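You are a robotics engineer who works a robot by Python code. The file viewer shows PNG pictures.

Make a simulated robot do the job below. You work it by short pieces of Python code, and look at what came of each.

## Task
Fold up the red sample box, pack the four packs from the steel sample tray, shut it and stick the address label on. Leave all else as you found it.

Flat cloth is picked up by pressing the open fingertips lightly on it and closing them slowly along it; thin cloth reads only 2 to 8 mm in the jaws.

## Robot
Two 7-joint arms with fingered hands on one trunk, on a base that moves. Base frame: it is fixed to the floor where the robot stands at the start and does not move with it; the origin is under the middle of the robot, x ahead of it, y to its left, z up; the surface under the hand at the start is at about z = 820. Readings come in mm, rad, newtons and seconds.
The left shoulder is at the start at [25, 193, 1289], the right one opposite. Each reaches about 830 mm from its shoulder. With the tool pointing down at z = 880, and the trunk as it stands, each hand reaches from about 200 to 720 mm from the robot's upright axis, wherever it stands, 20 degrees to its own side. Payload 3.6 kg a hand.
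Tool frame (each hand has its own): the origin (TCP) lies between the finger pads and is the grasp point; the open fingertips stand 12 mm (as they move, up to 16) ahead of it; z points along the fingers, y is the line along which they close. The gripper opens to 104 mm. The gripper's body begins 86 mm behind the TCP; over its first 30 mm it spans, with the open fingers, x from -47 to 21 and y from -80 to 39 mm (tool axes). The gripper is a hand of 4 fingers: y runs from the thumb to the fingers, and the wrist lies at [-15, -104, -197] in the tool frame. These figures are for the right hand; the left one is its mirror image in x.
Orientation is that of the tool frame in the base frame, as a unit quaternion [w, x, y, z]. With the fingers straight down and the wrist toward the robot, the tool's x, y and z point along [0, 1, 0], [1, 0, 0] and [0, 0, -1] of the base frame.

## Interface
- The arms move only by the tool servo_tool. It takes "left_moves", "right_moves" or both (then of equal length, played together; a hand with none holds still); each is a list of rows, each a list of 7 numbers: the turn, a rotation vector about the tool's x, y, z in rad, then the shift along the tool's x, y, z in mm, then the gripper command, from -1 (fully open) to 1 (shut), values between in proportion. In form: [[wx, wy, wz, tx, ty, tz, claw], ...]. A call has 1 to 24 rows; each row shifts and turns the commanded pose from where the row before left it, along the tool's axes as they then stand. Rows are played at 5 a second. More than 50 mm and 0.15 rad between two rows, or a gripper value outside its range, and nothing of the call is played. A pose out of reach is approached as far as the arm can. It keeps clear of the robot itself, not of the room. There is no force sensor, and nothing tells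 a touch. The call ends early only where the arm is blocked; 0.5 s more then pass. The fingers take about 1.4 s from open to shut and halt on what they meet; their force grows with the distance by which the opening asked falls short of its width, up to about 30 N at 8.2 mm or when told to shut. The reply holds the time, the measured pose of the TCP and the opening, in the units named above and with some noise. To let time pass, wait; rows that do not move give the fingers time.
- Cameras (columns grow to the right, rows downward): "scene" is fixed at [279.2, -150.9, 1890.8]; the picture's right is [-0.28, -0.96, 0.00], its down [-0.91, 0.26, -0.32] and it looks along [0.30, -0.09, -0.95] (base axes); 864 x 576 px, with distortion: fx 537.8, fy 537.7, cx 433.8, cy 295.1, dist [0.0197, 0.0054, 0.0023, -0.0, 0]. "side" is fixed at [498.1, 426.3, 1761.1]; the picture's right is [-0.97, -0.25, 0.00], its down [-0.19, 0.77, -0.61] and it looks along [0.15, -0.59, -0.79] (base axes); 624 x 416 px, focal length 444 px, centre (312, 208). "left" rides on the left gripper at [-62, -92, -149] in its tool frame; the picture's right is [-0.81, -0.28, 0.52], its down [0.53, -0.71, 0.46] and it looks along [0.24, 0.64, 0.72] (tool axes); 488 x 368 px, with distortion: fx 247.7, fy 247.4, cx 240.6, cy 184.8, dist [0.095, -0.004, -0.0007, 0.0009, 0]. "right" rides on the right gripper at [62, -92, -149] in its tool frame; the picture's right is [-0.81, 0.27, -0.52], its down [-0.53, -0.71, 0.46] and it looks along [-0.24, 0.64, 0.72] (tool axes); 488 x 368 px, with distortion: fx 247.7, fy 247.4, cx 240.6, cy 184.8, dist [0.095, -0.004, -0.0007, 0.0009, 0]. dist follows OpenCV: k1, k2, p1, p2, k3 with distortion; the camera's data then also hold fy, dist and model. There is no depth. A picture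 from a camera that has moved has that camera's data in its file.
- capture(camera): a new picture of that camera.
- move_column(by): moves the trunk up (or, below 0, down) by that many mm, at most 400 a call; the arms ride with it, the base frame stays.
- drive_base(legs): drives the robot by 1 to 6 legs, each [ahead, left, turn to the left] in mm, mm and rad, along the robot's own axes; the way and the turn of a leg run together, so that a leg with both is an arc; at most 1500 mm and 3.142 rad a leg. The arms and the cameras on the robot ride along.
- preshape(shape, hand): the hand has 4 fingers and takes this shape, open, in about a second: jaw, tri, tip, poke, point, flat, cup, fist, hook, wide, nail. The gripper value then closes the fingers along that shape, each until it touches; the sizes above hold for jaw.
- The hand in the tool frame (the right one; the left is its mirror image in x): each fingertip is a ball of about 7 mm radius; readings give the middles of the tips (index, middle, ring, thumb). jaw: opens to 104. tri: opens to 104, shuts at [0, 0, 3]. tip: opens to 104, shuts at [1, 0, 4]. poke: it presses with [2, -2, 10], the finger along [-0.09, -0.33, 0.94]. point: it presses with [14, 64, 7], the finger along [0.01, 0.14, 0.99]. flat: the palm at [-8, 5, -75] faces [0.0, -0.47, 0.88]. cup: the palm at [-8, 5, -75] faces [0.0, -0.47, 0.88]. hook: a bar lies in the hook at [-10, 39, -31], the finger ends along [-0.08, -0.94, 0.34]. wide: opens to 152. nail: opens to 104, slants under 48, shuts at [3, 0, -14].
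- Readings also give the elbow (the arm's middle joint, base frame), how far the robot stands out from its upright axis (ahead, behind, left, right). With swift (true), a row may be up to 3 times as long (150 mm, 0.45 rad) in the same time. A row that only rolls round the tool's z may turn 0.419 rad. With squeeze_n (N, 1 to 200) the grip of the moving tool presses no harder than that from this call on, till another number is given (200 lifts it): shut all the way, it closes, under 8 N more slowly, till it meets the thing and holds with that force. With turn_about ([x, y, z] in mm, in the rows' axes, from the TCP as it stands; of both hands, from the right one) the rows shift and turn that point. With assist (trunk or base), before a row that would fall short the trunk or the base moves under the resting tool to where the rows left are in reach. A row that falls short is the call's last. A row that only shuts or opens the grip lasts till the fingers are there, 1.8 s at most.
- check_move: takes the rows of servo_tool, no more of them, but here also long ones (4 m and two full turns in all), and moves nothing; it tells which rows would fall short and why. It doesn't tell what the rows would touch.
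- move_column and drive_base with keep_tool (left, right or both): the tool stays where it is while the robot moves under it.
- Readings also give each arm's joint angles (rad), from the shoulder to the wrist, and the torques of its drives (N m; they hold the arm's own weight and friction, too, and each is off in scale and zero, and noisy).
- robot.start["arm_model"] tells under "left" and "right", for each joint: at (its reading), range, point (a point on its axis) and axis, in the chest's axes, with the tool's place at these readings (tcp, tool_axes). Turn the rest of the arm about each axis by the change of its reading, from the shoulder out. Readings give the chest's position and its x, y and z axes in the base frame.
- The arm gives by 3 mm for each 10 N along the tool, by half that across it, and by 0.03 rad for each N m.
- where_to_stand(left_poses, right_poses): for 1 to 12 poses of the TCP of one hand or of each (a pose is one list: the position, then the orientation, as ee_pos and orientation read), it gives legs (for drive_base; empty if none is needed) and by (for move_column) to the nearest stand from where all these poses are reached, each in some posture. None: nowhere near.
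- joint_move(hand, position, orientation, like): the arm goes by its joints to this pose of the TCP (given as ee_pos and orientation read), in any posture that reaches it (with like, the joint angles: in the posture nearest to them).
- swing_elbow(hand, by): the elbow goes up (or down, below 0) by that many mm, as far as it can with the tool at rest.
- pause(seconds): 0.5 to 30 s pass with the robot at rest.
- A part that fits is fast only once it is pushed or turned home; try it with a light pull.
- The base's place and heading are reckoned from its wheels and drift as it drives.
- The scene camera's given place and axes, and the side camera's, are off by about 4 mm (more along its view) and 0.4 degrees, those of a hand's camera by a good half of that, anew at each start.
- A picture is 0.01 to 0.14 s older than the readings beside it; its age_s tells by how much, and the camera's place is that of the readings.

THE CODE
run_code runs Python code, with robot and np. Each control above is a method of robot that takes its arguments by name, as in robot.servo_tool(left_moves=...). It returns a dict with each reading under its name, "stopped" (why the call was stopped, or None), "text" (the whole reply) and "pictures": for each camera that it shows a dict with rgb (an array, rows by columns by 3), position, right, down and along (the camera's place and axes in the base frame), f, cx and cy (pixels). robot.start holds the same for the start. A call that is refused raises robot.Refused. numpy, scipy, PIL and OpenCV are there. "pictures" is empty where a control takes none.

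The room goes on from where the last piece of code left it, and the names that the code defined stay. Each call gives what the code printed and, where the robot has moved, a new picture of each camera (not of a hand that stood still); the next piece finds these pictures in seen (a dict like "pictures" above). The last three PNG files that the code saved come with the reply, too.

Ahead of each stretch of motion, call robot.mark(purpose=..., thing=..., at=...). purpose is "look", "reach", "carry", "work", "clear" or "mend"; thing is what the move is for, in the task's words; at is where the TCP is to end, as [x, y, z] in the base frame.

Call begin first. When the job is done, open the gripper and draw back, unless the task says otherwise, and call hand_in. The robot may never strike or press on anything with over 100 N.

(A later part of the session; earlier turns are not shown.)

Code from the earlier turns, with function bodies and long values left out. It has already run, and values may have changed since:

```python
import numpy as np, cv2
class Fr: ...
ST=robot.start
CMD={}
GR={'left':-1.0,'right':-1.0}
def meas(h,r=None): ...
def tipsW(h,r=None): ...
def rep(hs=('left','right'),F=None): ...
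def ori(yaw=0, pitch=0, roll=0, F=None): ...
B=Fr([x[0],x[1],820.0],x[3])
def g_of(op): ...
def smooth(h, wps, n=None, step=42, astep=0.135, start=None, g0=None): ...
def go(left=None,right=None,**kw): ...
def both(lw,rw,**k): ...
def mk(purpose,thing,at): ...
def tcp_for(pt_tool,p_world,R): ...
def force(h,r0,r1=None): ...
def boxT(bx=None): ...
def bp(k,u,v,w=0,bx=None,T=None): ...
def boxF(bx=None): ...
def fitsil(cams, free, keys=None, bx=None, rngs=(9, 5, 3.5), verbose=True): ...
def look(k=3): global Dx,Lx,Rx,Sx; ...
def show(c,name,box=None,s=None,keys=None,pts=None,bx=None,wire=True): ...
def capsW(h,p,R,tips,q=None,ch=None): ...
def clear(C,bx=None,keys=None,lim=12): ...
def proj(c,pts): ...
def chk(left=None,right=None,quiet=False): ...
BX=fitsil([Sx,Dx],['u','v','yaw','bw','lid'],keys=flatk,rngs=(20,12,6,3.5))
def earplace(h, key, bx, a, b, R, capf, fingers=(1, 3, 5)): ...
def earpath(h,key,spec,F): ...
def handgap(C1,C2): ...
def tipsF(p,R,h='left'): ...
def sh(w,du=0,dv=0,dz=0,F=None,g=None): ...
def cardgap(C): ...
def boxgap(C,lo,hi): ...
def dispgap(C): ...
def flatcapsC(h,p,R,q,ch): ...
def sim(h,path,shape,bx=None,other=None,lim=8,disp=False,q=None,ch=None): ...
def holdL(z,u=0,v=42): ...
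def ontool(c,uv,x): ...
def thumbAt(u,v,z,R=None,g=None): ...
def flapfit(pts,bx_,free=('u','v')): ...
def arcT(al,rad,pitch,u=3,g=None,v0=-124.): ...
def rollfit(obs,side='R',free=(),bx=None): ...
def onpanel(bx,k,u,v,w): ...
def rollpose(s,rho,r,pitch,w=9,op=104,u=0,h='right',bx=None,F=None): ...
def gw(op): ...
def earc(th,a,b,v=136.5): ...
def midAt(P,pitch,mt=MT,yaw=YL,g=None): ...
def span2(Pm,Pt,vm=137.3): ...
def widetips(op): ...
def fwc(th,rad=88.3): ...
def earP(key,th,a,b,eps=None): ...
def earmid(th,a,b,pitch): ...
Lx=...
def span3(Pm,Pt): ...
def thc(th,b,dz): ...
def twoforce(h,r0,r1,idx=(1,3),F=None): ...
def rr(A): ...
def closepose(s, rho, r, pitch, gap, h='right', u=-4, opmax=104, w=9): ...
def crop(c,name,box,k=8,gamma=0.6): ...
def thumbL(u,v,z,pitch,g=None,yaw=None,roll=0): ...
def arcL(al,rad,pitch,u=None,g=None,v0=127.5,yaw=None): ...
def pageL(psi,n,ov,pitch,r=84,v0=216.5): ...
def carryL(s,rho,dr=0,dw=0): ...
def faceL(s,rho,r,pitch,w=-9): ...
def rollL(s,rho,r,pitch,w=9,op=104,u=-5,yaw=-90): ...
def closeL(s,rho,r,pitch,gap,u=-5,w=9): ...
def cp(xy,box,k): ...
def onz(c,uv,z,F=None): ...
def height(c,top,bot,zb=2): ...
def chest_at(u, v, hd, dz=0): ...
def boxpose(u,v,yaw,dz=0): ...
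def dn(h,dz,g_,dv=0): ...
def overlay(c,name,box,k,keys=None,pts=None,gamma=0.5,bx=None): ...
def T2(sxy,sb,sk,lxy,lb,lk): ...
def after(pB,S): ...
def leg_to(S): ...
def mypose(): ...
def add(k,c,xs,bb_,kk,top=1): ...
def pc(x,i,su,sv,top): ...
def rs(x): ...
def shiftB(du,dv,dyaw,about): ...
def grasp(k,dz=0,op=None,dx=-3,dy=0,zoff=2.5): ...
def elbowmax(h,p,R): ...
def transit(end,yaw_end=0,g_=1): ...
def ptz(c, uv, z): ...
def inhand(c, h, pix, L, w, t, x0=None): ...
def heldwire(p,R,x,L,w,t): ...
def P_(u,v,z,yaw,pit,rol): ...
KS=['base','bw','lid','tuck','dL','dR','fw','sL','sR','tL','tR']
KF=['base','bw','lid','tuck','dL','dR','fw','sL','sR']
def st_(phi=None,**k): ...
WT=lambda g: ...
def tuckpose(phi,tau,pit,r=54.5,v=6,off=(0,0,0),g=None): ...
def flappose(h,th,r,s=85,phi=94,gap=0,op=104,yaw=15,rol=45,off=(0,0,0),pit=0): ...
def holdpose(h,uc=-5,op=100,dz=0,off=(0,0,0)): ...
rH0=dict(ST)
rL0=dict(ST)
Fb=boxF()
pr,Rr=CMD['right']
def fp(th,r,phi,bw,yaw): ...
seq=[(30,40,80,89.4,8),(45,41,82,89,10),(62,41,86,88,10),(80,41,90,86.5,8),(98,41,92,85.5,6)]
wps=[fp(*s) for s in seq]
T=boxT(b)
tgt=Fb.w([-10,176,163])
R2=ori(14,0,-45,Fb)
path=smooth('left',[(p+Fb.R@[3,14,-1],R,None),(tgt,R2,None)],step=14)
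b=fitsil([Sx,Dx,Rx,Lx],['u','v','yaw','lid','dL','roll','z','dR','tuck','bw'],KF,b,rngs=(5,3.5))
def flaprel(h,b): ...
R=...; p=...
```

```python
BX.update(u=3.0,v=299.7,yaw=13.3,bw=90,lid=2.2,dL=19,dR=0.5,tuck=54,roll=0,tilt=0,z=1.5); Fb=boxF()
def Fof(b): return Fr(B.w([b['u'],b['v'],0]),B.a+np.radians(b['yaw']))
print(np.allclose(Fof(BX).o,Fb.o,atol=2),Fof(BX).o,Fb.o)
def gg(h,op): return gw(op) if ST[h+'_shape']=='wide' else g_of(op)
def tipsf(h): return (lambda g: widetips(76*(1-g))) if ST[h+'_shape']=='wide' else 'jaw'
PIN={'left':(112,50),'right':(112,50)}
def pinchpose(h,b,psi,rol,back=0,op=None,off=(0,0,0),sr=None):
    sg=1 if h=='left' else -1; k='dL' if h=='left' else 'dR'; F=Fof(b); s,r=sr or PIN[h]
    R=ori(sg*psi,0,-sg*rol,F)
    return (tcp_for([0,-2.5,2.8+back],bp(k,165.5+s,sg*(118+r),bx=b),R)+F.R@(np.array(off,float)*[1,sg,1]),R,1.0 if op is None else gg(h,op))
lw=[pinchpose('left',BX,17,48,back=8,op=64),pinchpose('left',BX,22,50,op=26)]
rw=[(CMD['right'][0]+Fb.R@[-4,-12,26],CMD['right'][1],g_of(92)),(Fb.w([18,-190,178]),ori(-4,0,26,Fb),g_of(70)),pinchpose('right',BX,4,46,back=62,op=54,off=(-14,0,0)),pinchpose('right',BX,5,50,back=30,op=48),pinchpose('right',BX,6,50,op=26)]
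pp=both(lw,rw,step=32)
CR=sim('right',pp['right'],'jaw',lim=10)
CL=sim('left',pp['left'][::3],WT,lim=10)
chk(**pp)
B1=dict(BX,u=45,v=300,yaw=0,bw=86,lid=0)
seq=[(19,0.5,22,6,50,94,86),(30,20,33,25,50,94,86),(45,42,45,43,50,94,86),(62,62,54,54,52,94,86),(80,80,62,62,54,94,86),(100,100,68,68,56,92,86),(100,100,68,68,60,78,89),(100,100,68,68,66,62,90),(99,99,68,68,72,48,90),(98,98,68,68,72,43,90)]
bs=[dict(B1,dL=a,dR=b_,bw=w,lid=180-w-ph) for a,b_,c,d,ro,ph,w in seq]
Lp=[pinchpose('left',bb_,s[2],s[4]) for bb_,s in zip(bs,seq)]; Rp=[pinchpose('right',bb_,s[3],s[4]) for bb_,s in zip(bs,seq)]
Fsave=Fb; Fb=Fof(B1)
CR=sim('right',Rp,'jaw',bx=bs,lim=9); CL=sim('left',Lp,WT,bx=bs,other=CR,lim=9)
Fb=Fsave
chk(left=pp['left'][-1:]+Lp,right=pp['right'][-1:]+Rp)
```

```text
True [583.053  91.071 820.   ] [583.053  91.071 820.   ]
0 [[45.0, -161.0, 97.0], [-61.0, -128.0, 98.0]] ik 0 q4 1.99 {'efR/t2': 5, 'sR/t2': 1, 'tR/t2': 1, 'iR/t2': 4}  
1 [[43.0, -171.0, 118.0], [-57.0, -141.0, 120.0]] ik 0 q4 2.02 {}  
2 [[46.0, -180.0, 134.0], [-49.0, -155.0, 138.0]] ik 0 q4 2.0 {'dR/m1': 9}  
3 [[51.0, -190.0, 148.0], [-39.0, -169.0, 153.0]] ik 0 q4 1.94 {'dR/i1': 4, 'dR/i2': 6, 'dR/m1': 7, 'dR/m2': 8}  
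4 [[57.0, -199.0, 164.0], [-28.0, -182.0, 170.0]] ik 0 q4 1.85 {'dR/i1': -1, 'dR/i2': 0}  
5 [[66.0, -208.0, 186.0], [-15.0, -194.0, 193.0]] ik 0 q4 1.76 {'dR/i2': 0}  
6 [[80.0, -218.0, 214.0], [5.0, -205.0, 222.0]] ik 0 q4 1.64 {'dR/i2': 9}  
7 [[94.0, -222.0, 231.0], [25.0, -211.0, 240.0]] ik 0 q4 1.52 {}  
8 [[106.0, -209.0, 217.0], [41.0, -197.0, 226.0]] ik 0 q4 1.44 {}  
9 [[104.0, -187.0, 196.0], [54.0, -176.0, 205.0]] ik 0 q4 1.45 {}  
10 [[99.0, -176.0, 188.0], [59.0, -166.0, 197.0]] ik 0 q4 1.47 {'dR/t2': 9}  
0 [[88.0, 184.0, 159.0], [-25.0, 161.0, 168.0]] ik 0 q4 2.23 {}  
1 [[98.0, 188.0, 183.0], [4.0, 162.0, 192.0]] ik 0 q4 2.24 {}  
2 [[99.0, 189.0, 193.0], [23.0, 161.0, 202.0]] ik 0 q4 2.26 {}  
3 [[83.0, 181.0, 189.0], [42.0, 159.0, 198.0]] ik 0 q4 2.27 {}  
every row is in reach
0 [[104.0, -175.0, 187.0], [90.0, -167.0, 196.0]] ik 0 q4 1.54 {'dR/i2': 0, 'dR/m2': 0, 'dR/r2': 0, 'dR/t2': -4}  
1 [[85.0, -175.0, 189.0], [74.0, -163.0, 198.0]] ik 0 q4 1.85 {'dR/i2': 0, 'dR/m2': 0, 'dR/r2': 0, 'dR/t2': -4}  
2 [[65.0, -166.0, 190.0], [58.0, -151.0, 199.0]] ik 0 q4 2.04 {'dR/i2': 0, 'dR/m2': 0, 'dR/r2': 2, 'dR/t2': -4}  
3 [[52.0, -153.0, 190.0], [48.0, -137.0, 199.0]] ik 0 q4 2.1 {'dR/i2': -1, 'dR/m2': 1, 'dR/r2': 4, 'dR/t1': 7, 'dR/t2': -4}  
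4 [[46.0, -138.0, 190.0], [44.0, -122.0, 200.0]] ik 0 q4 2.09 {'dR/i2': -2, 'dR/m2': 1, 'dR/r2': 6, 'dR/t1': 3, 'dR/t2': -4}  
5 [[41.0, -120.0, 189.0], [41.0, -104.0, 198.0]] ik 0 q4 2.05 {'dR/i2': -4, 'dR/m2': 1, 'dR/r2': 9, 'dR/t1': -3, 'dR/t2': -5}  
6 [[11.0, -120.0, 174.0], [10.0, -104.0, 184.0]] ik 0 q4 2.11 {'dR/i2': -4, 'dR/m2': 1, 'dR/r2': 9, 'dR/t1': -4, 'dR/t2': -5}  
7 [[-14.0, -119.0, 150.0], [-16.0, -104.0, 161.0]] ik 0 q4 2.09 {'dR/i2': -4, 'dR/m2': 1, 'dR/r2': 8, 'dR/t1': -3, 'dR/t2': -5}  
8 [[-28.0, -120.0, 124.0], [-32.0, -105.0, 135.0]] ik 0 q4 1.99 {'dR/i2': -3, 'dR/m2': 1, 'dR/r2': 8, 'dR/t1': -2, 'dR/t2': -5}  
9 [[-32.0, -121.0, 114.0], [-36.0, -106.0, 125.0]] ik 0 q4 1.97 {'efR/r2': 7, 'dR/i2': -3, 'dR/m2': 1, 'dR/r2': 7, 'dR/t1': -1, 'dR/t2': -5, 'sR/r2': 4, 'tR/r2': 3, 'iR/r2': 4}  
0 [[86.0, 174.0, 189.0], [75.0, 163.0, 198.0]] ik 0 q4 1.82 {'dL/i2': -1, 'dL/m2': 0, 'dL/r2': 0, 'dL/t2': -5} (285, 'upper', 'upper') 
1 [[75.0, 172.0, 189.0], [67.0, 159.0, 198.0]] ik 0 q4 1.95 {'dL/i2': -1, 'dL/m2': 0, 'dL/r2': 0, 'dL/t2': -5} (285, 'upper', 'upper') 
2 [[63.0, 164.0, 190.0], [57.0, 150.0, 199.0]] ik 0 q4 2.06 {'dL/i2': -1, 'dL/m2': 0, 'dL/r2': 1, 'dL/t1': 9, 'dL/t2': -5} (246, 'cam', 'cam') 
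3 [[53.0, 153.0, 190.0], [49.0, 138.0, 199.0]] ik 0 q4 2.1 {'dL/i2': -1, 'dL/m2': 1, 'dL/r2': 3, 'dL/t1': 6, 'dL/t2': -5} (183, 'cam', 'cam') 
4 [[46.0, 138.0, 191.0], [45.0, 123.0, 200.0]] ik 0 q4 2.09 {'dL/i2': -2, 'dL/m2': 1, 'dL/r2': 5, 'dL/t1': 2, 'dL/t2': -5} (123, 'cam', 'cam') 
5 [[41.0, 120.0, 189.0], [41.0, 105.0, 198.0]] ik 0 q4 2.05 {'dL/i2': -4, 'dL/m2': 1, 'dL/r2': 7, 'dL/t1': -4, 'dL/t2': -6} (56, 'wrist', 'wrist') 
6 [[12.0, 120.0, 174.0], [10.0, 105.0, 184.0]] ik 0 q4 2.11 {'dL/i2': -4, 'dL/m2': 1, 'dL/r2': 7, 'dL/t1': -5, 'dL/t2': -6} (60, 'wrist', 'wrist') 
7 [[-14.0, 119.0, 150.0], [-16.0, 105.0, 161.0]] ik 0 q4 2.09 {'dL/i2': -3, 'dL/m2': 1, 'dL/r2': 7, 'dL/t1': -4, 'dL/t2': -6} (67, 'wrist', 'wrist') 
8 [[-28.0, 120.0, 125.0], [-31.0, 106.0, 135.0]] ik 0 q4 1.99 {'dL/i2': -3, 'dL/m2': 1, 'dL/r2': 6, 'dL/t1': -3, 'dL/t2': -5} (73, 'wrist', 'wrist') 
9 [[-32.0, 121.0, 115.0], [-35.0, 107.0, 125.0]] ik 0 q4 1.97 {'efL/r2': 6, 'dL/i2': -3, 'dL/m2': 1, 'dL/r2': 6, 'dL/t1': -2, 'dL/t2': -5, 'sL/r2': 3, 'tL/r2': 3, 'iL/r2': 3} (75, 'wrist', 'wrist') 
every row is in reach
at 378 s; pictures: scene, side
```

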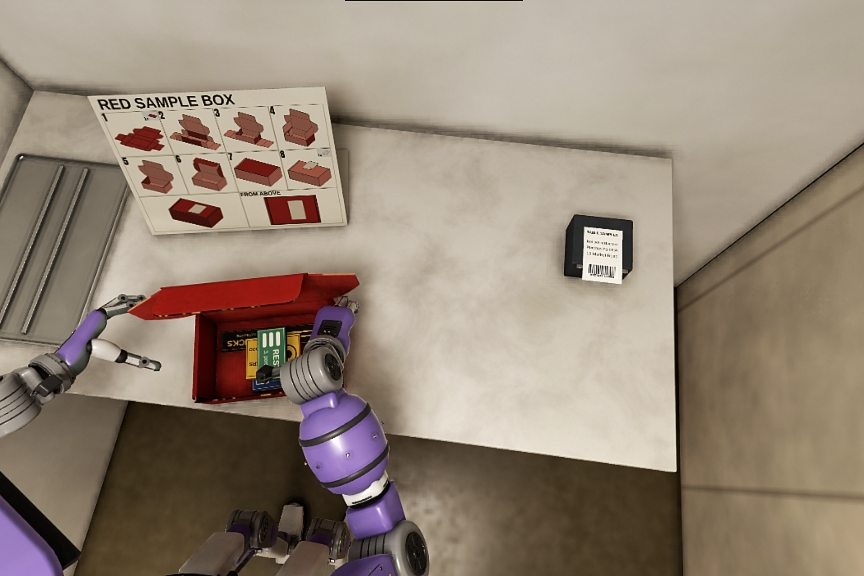

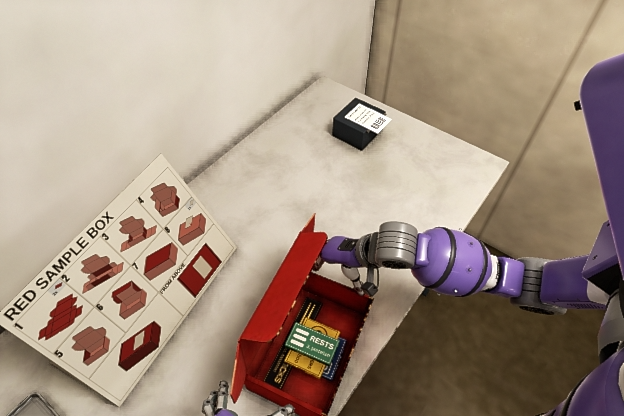

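```python
rw=[(CMD['right'][0]+Fb.R@[-6,-12,28],CMD['right'][1],g_of(92)),(Fb.w([2,-198,178]),ori(-4,0,26,Fb),g_of(68)),pinchpose('right',BX,4,46,back=68,op=54,off=(-20,4,0)),pinchpose('right',BX,5,50,back=32,op=48),pinchpose('right',BX,6,50,op=26)]
pp=both(lw,rw,step=32)
CR=sim('right',pp['right'],'jaw',lim=12)
if chk(**pp):
    mk('reach','both dust flaps',pp['right'][-1][0])
    go(**pp)
    rep(['left','right'],Fb); look()
    b=fitsil([Sx,Dx,Rx,Lx],['u','v','yaw','lid','dL','dR','tuck','bw'],KF,BX,rngs=(7,5,3.5))
    print(flaprel('left',b),flaprel('right',b))
    show(Rx,'r.png',keys=KS,bx=b); show(Lx,'l.png',keys=KS,bx=b)
```

```text
0 [[43.0, -161.0, 99.0], [-62.0, -128.0, 100.0]] ik 0 q4 2.0 {'efR/t2': 7, 'sR/i2': 11, 'sR/t2': 3, 'tR/i2': 11, 'tR/t2': 3, 'iR/t2': 5}  
1 [[41.0, -172.0, 120.0], [-59.0, -142.0, 123.0]] ik 0 q4 2.03 {}  
2 [[41.0, -184.0, 136.0], [-53.0, -159.0, 141.0]] ik 0 q4 2.01 {}  
3 [[42.0, -197.0, 151.0], [-47.0, -177.0, 157.0]] ik 0 q4 1.95 {}  
4 [[42.0, -209.0, 169.0], [-40.0, -193.0, 175.0]] ik 0 q4 1.87 {}  
5 [[51.0, -220.0, 194.0], [-26.0, -206.0, 202.0]] ik 0 q4 1.78 {}  
6 [[71.0, -229.0, 223.0], [-2.0, -216.0, 231.0]] ik 0 q4 1.64 {}  
7 [[90.0, -230.0, 235.0], [22.0, -219.0, 244.0]] ik 0 q4 1.5 {}  
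8 [[105.0, -211.0, 218.0], [41.0, -200.0, 227.0]] ik 0 q4 1.44 {}  
9 [[104.0, -188.0, 197.0], [54.0, -177.0, 206.0]] ik 0 q4 1.45 {}  
10 [[99.0, -176.0, 188.0], [59.0, -166.0, 197.0]] ik 0 q4 1.47 {'dR/m2': 12, 'dR/r2': 11, 'dR/t2': 9}  
every row is in reach
left tcp [ 64.1 168.7 196.4] err [ 1.1  0.5 -1.7] rot [0.3 0.  0.1] open 27.3 wide
   tips [[83.0, 169.4, 198.9], [80.7, 179.9, 185.2], [76.5, 193.0, 175.2], [47.7, 159.7, 194.4]] tool [[-6.0, 17.8, 3.3], [11.2, 19.6, 4.1], [27.7, 20.6, 0.1], [0.1, -18.5, 2.9]]
   q [0.304, 1.061, -0.606, 2.271, 0.105, -0.883, 2.107] tau [7.78, 7.66, 5.76, 5.22, -0.55, 0.46, 0.05] elb [-242.  524.  324.]
right tcp [  79.2 -170.2  198.9] err [-0.3  0.2  0.2] rot [-0.2 -0.3  0.1] open 28.5 jaw
   tips [[100.8, -166.5, 201.3], [98.8, -176.2, 187.9], [98.9, -189.8, 178.6], [56.0, -165.3, 196.4]] tool [[5.6, 21.1, 3.0], [-11.0, 20.0, 4.1], [-26.8, 21.5, -0.2], [-0.2, -23.6, 3.5]]
   q [0.623, 0.363, -0.009, 1.466, 1.171, -1.281, 0.18] tau [14.04, 4.7, 2.14, 6.47, 0.78, 0.56, -0.05] elb [-308. -238.  238.]
t 381.1 base [199.5, 257.4, -0.397] chest [194.6, 256.9, 1308.5] [0.9092, -0.3848, -0.1592]
{'u': (3.6, 0.2), 'v': (299.0, 0.3), 'yaw': (13.5, 0.1), 'lid': (2.7, 0.7), 'dL': (19.4, 0.6), 'dR': (0.6, 0.9), 'tuck': (53.6, 0.6), 'bw': (90.0, 0.5)} n [226, 204, 19, 52] rms 0.8
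[[113.7  46.9 -23.3]
 [100.2  57.7 -24.1]
 [ 90.4  71.6 -24.1]
 [110.9  49.7  13.3]] [[115.4  47.8 -23.7]
 [102.1  57.5 -21.1]
 [ 92.8  71.1 -20.9]
 [112.5  46.8  21.3]]
at 381 s; pictures: scene, right, left, side, r.png, l.png
```

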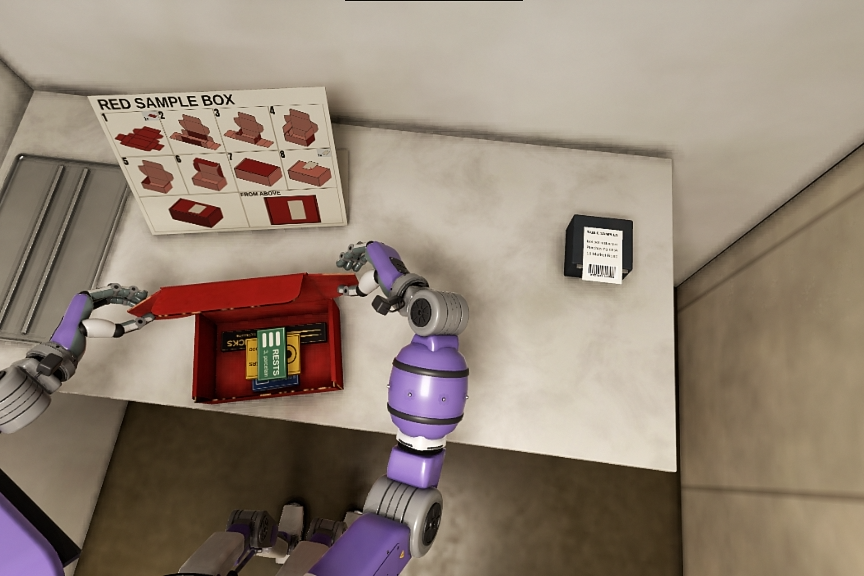

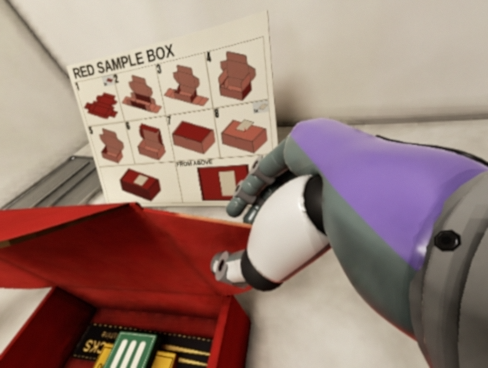

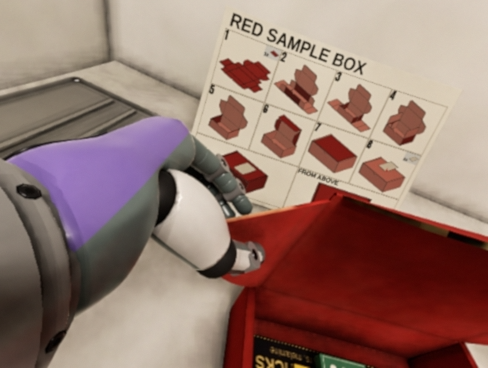

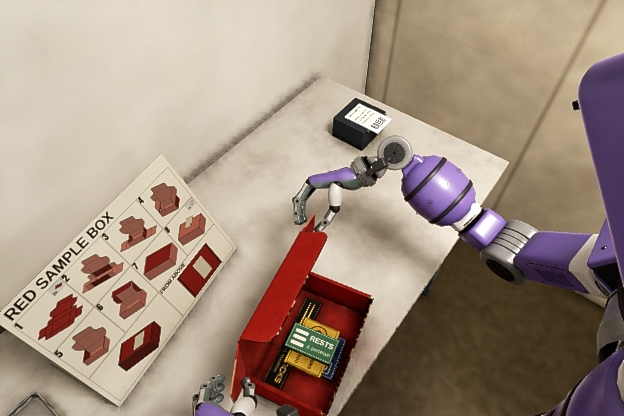

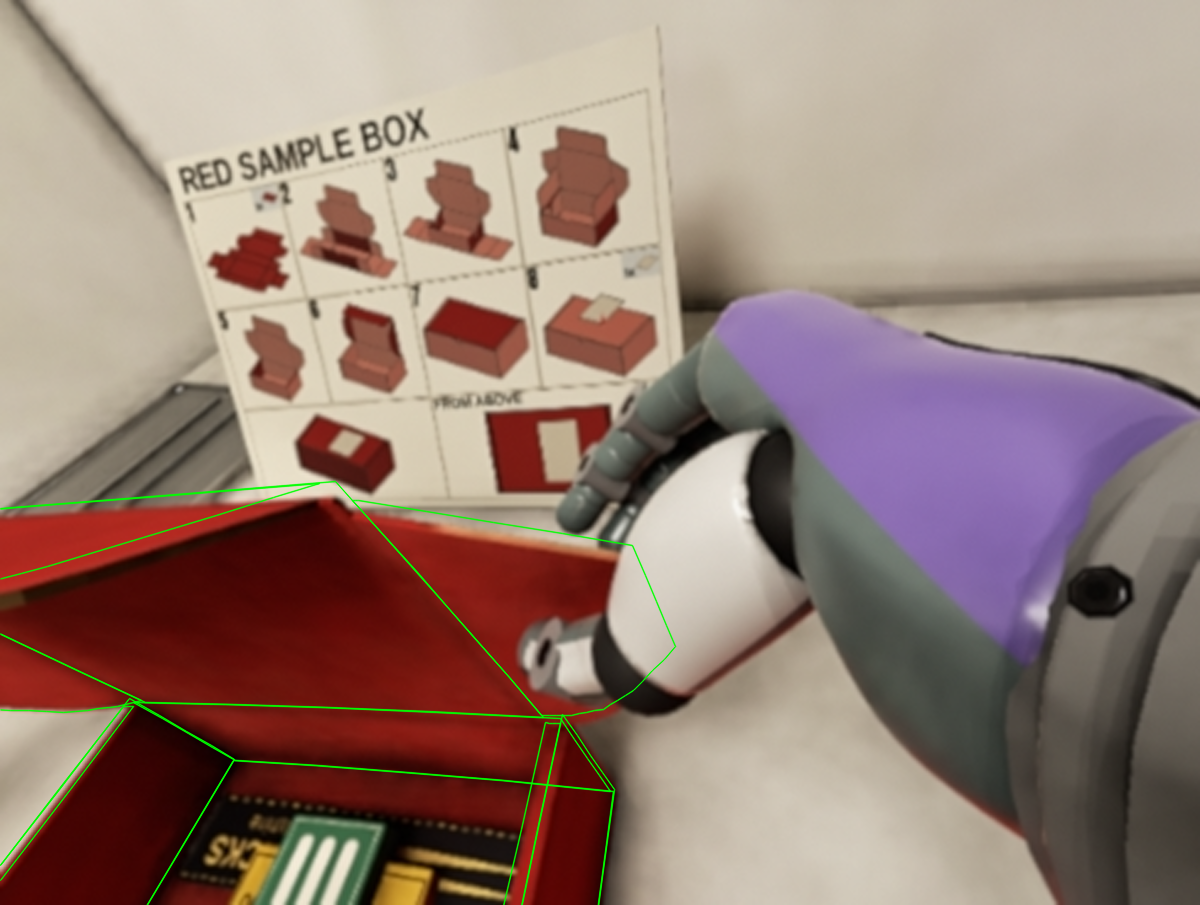

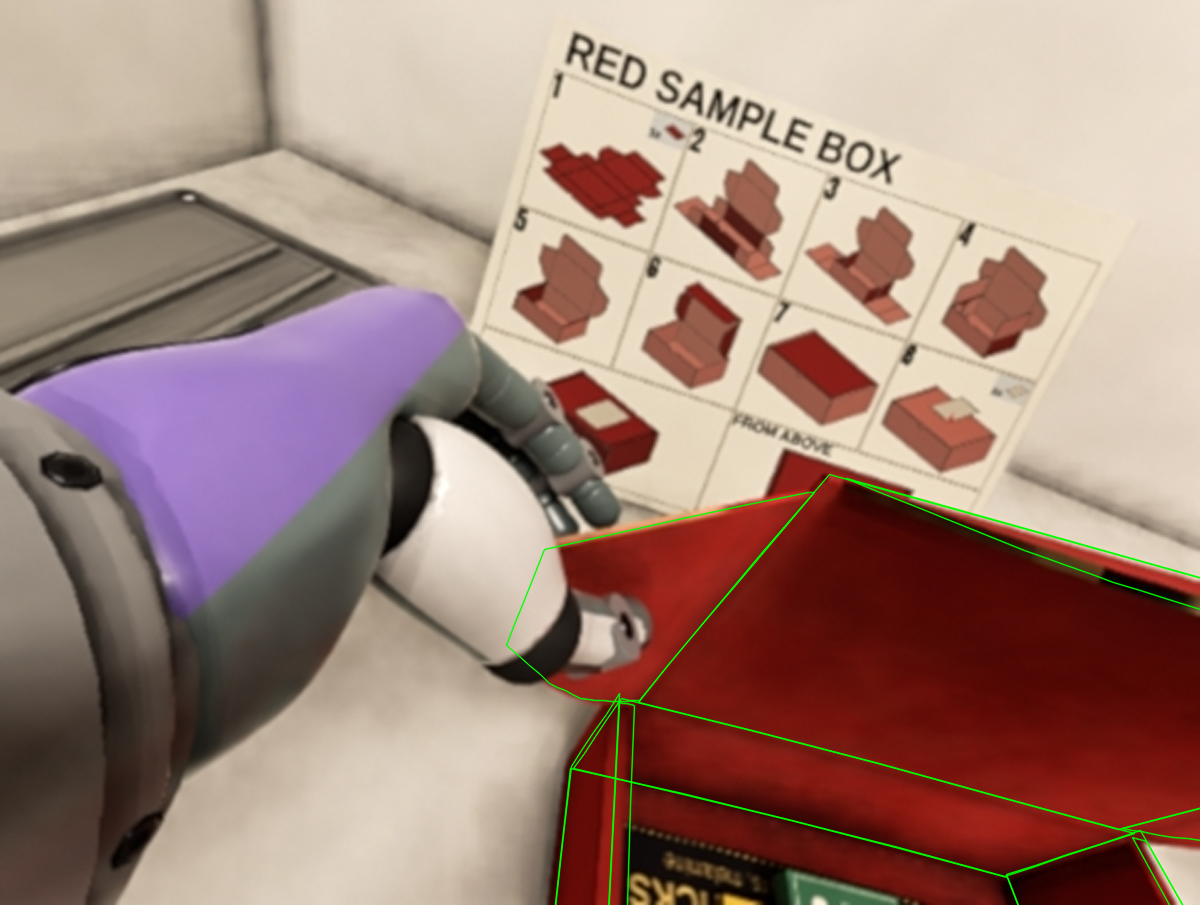

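```python
rL0=dict(ST)
go(left=[(*CMD['left'],1.0)],right=[(*CMD['right'],1.0)],squeeze_n=28)
print(ST['left_opening'],ST['right_opening'],ST['left_fingertips'],ST['right_fingertips'])
B0=dict(BX,u=3.6,v=299.3,yaw=13.4,lid=2.5)
def mixb(a,b,t): return {k:a[k]+(b[k]-a[k])*t for k in a}
B1=dict(B0,u=45,v=300,yaw=0,bw=86,lid=0,dL=21,dR=18)
ts=[0.12,0.3,0.5,0.7,0.88,1]
Lp=[pinchpose('left',mixb(B0,B1,t),22+4*t,50) for t in ts]; Rp=[pinchpose('right',mixb(B0,B1,t),6+20*t,50) for t in ts]
pp=both(Lp,Rp,step=20,astep=0.11); print(len(pp['left']))
mk('work','slide the red box square by its dust flaps',Rp[-1][0])
go(**pp)
BX.update(B1); Fb=boxF()
rep(['left','right'],Fb); print(force('left',rL0),force('right',rL0)); look()
b=fitsil([Sx,Dx,Rx,Lx],['u','v','yaw','lid','dL','dR','bw'],KF,BX,rngs=(10,7,5,3.5))
print(flaprel('left',b),flaprel('right',b))
show(Rx,'r.png',keys=KS,bx=b); show(Lx,'l.png',keys=KS,bx=b); show(Sx,'s.png',(130,190,390,420),4,keys=KS,bx=b)
```

```text
0.1 0.0 [[-8.1, 4.9, 4.1], [9.6, 6.1, 3.7], [26.8, 6.7, -0.1], [-1.2, -5.5, 3.8]] [[6.1, 3.7, 2.8], [-9.4, 4.0, 4.0], [-27.8, 4.4, -0.9], [1.1, -8.3, 2.5]]
7
left tcp [ 80.3 166.4 198.6] err [ 1.2 -1.3 -1. ] rot [ 0.2  0.2 -0.1] open 0.1 wide
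   tips [[89.0, 163.5, 200.6], [82.5, 173.0, 188.0], [77.4, 184.5, 177.6], [76.9, 160.7, 197.1]] tool [[-5.7, 6.6, 3.6], [11.3, 4.9, 3.1], [27.3, 5.3, 0.2], [-1.2, -5.5, 3.8]]
   q [0.721, 0.935, -0.81, 1.864, 0.511, -0.66, 1.71] tau [10.91, 6.71, 5.95, 3.97, -0.29, 0.3, 0.12] elb [-322.  433.  326.]
right tcp [  80.6 -169.4  200.2] err [-0.9 -0.8  0.8] rot [-0.2 -0.3  0.3] open 0.0 jaw
   tips [[87.4, -164.8, 202.0], [82.8, -174.2, 190.0], [76.7, -188.1, 179.5], [73.7, -164.0, 199.3]] tool [[5.9, 4.1, 4.2], [-10.0, 4.0, 4.0], [-27.8, 4.4, -0.9], [0.5, -8.6, 1.9]]
   q [0.391, 0.215, 0.07, 1.861, 0.555, -1.108, 0.763] tau [12.23, 3.93, 2.49, 7.51, 0.43, 1.35, 0.23] elb [-347. -261.  196.]
t 384.5 base [199.5, 257.4, -0.397] chest [196.1, 256.9, 1307.9] [0.9086, -0.3845, -0.1631]
[-3.3  1.   1. ] [-5.3 -0.2  0.7]
{'u': (31.9, 0.2), 'v': (301.6, 0.3), 'yaw': (-0.8, 0.1), 'lid': (-7.6, 0.8), 'dL': (23.2, 0.7), 'dR': (12.5, 1.4), 'bw': (85.6, 0.6)} n [175, 194, 6, 24] rms 0.78
[[115.7  46.8  -5.9]
 [101.9  57.   -6. ]
 [ 90.7  68.7  -7.7]
 [109.7  48.4   5.4]] [[117.7  48.1  -0.2]
 [105.   57.7  -0.5]
 [ 93.6  72.1   0. ]
 [112.2  50.3  12.4]]
at 385 s; pictures: scene, right, left, side, r.png, l.png, s.png
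```

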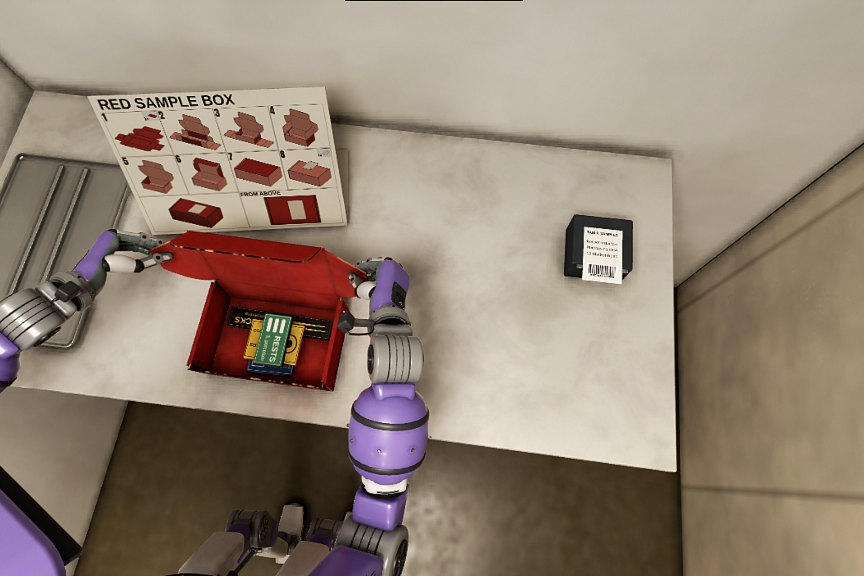

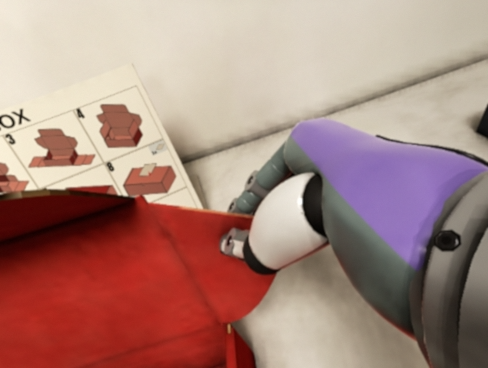

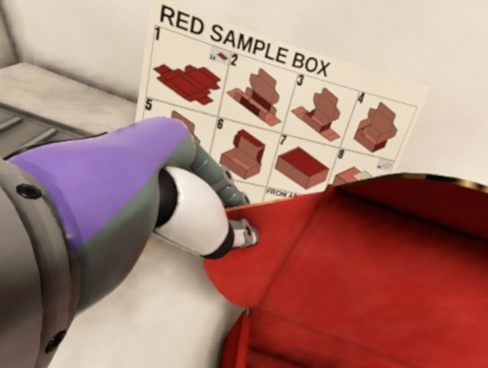

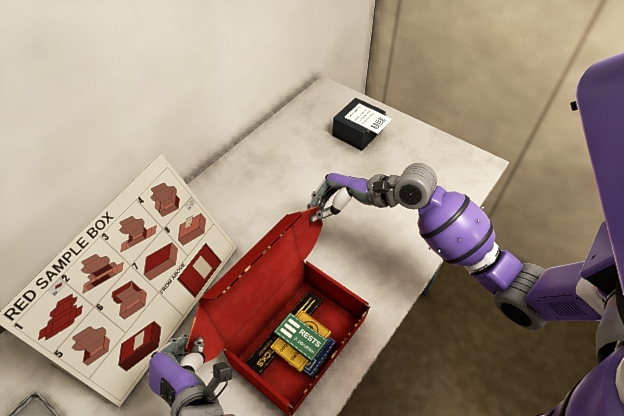

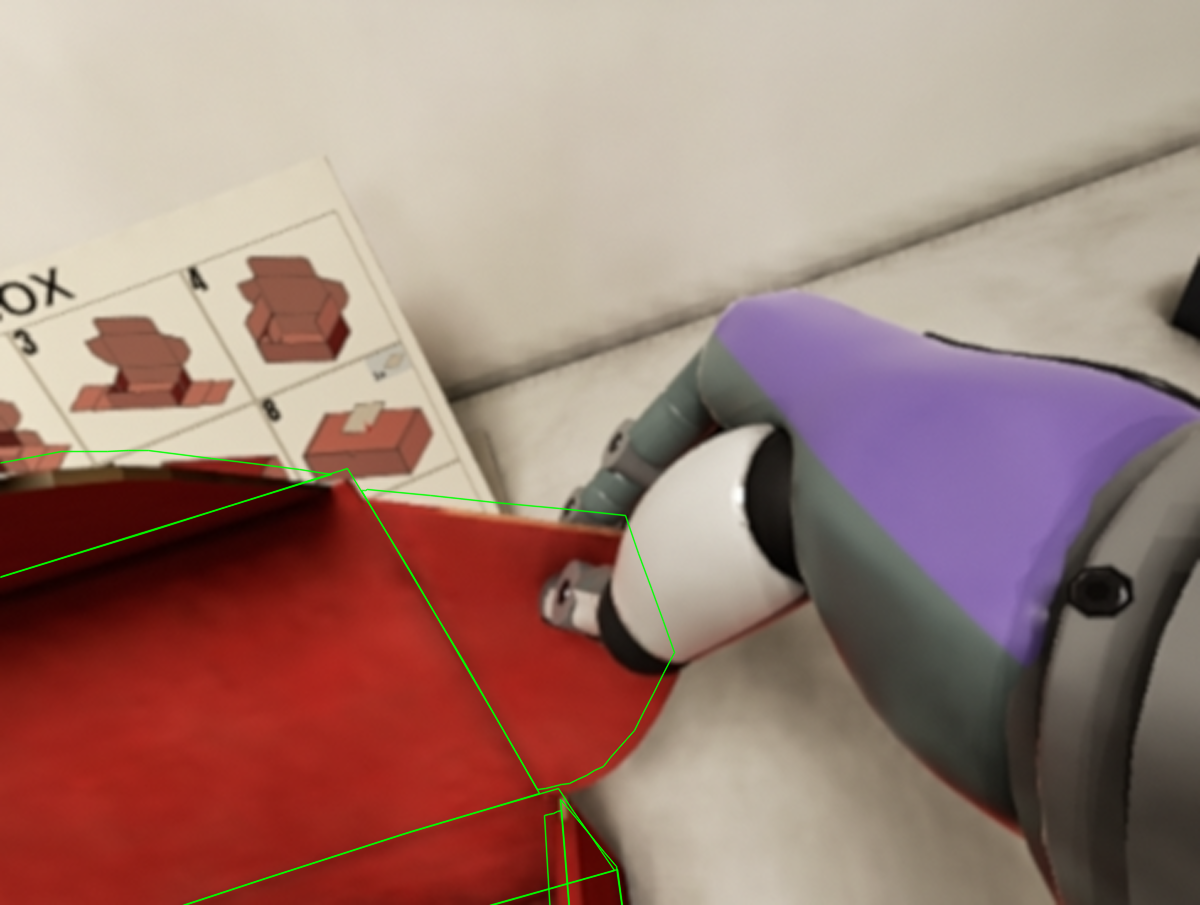

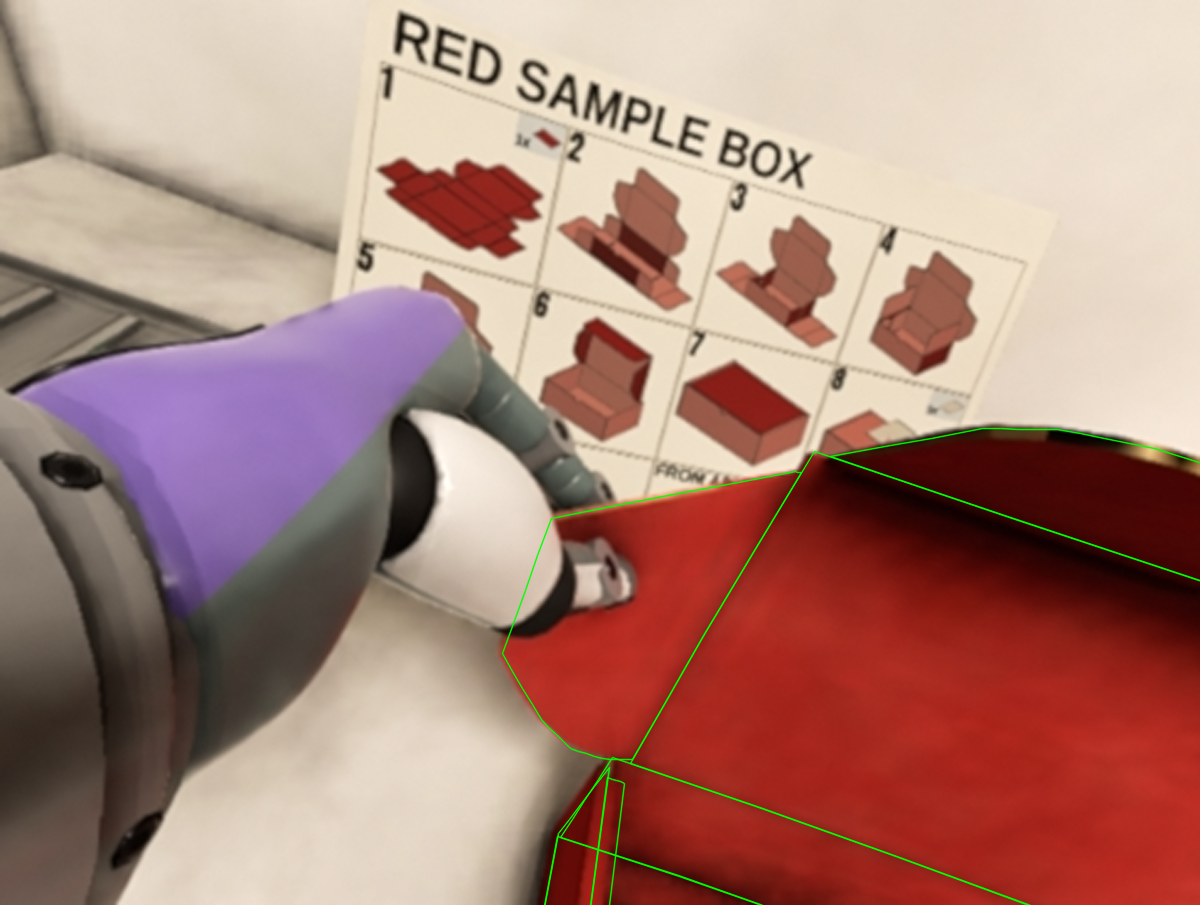

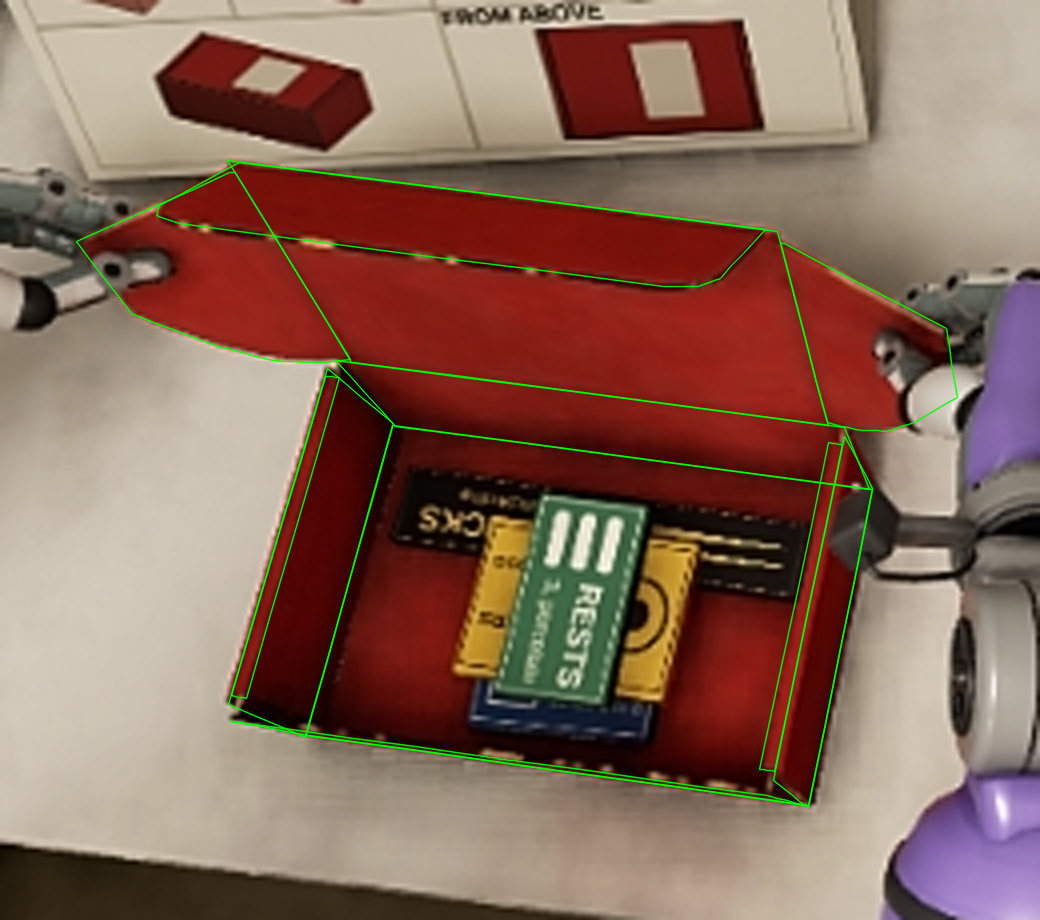

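```python
BX.update(u=32,v=301.4,yaw=-0.8,bw=85.6,lid=-7.6,dL=23,dR=9); Fb=boxF()
PIN={'left':(111.5,49),'right':(113,50.5)}
seq=[(24,18,25,40,100),(32,32,28,50,98),(48,48,42,56,96)]
bs=[st_(ph,dL=a,dR=b_) for a,b_,c,d,ph in seq]
Lp=[pinchpose('left',bb_,s[2],50) for bb_,s in zip(bs,seq)]; Rp=[pinchpose('right',bb_,s[3],50) for bb_,s in zip(bs,seq)]
print(Fb.l(CMD['left'][0]).round(0),Fb.l(CMD['right'][0]).round(0),[Fb.l(w[0]).round(0).tolist() for w in Lp+Rp])
pp=both(Lp,Rp,step=12,astep=0.11); print(len(pp['left']))
mk('work','fold both dust flaps in',pinchpose('left',st_(93,dL=100),72,56)[0])
go(**pp)
rep(['left','right'],Fb); print(force('left',rL0),force('right',rL0)); look()
b=fitsil([Sx,Dx,Rx,Lx],['u','v','yaw','lid','dL','dR','bw'],KF,bs[-1],rngs=(10,7,5,3.5))
print(flaprel('left',b),flaprel('right',b))
show(Rx,'r.png',keys=KS,bx=b); show(Lx,'l.png',keys=KS,bx=b); show(Sx,'s.png',(130,190,390,420),4,keys=KS,bx=b)
```

```text
[ 90. 168. 200.] [  97. -169.  199.] [[89.0, 166.0, 200.0], [79.0, 163.0, 201.0], [64.0, 154.0, 201.0], [93.0, -169.0, 201.0], [78.0, -164.0, 202.0], [63.0, -155.0, 203.0]]
7
left tcp [ 65.4 154.3 199.7] err [ 1.2  0.2 -1.5] rot [ 0.4 -0.3 -0.3] open 0.1 wide
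   tips [[74.2, 153.2, 201.1], [65.9, 161.3, 189.1], [57.9, 171.0, 178.7], [62.1, 148.7, 197.5]] tool [[-5.3, 5.8, 4.2], [11.3, 4.9, 3.1], [27.3, 5.3, 0.2], [0.4, -6.2, 2.9]]
   q [0.55, 0.813, -0.696, 2.072, 0.106, -1.03, 2.019] tau [10.2, 4.65, 5.91, 5.45, -0.26, 0.56, 0.18] elb [-332.  401.  280.]
right tcp [  62.2 -157.4  202.7] err [-0.3 -2.3 -0.2] rot [-0.2 -0.1 -0.2] open 0.0 jaw
   tips [[69.5, -155.5, 204.2], [61.6, -162.7, 194.1], [49.2, -171.5, 182.0], [58.9, -149.3, 201.8]] tool [[5.7, 2.5, 4.5], [-8.8, 4.0, 2.9], [-27.8, 4.4, -0.9], [0.5, -8.6, 1.9]]
   q [0.253, 0.148, -0.223, 2.126, -0.281, -1.239, 1.555] tau [10.5, 0.26, 0.46, 6.82, 0.12, 1.01, 0.05] elb [-367. -240.  180.]
t 386.4 base [199.5, 257.4, -0.397] chest [196.1, 256.7, 1307.9] [0.9086, -0.3845, -0.1631]
[-3.7  2.7  1.5] [ 1.4  0.2 -1.8]
{'u': (29.6, 0.3), 'v': (296.2, 0.2), 'yaw': (0.8, 0.1), 'lid': (-1.7, 0.7), 'dL': (38.7, 0.7), 'dR': (55.6, 0.6), 'bw': (84.3, 0.5)} n [158, 178, 23, 27] rms 0.77
[[114.3  45.   -5. ]
 [101.4  55.5  -5.1]
 [ 90.1  67.1  -6.4]
 [109.2  49.    6.7]] [[115.7  50.7  -6.8]
 [104.6  60.1  -8.7]
 [ 91.   73.9  -9.5]
 [112.   55.3   4.3]]
at 386 s; pictures: scene, right, left, side, r.png, l.png, s.png
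```

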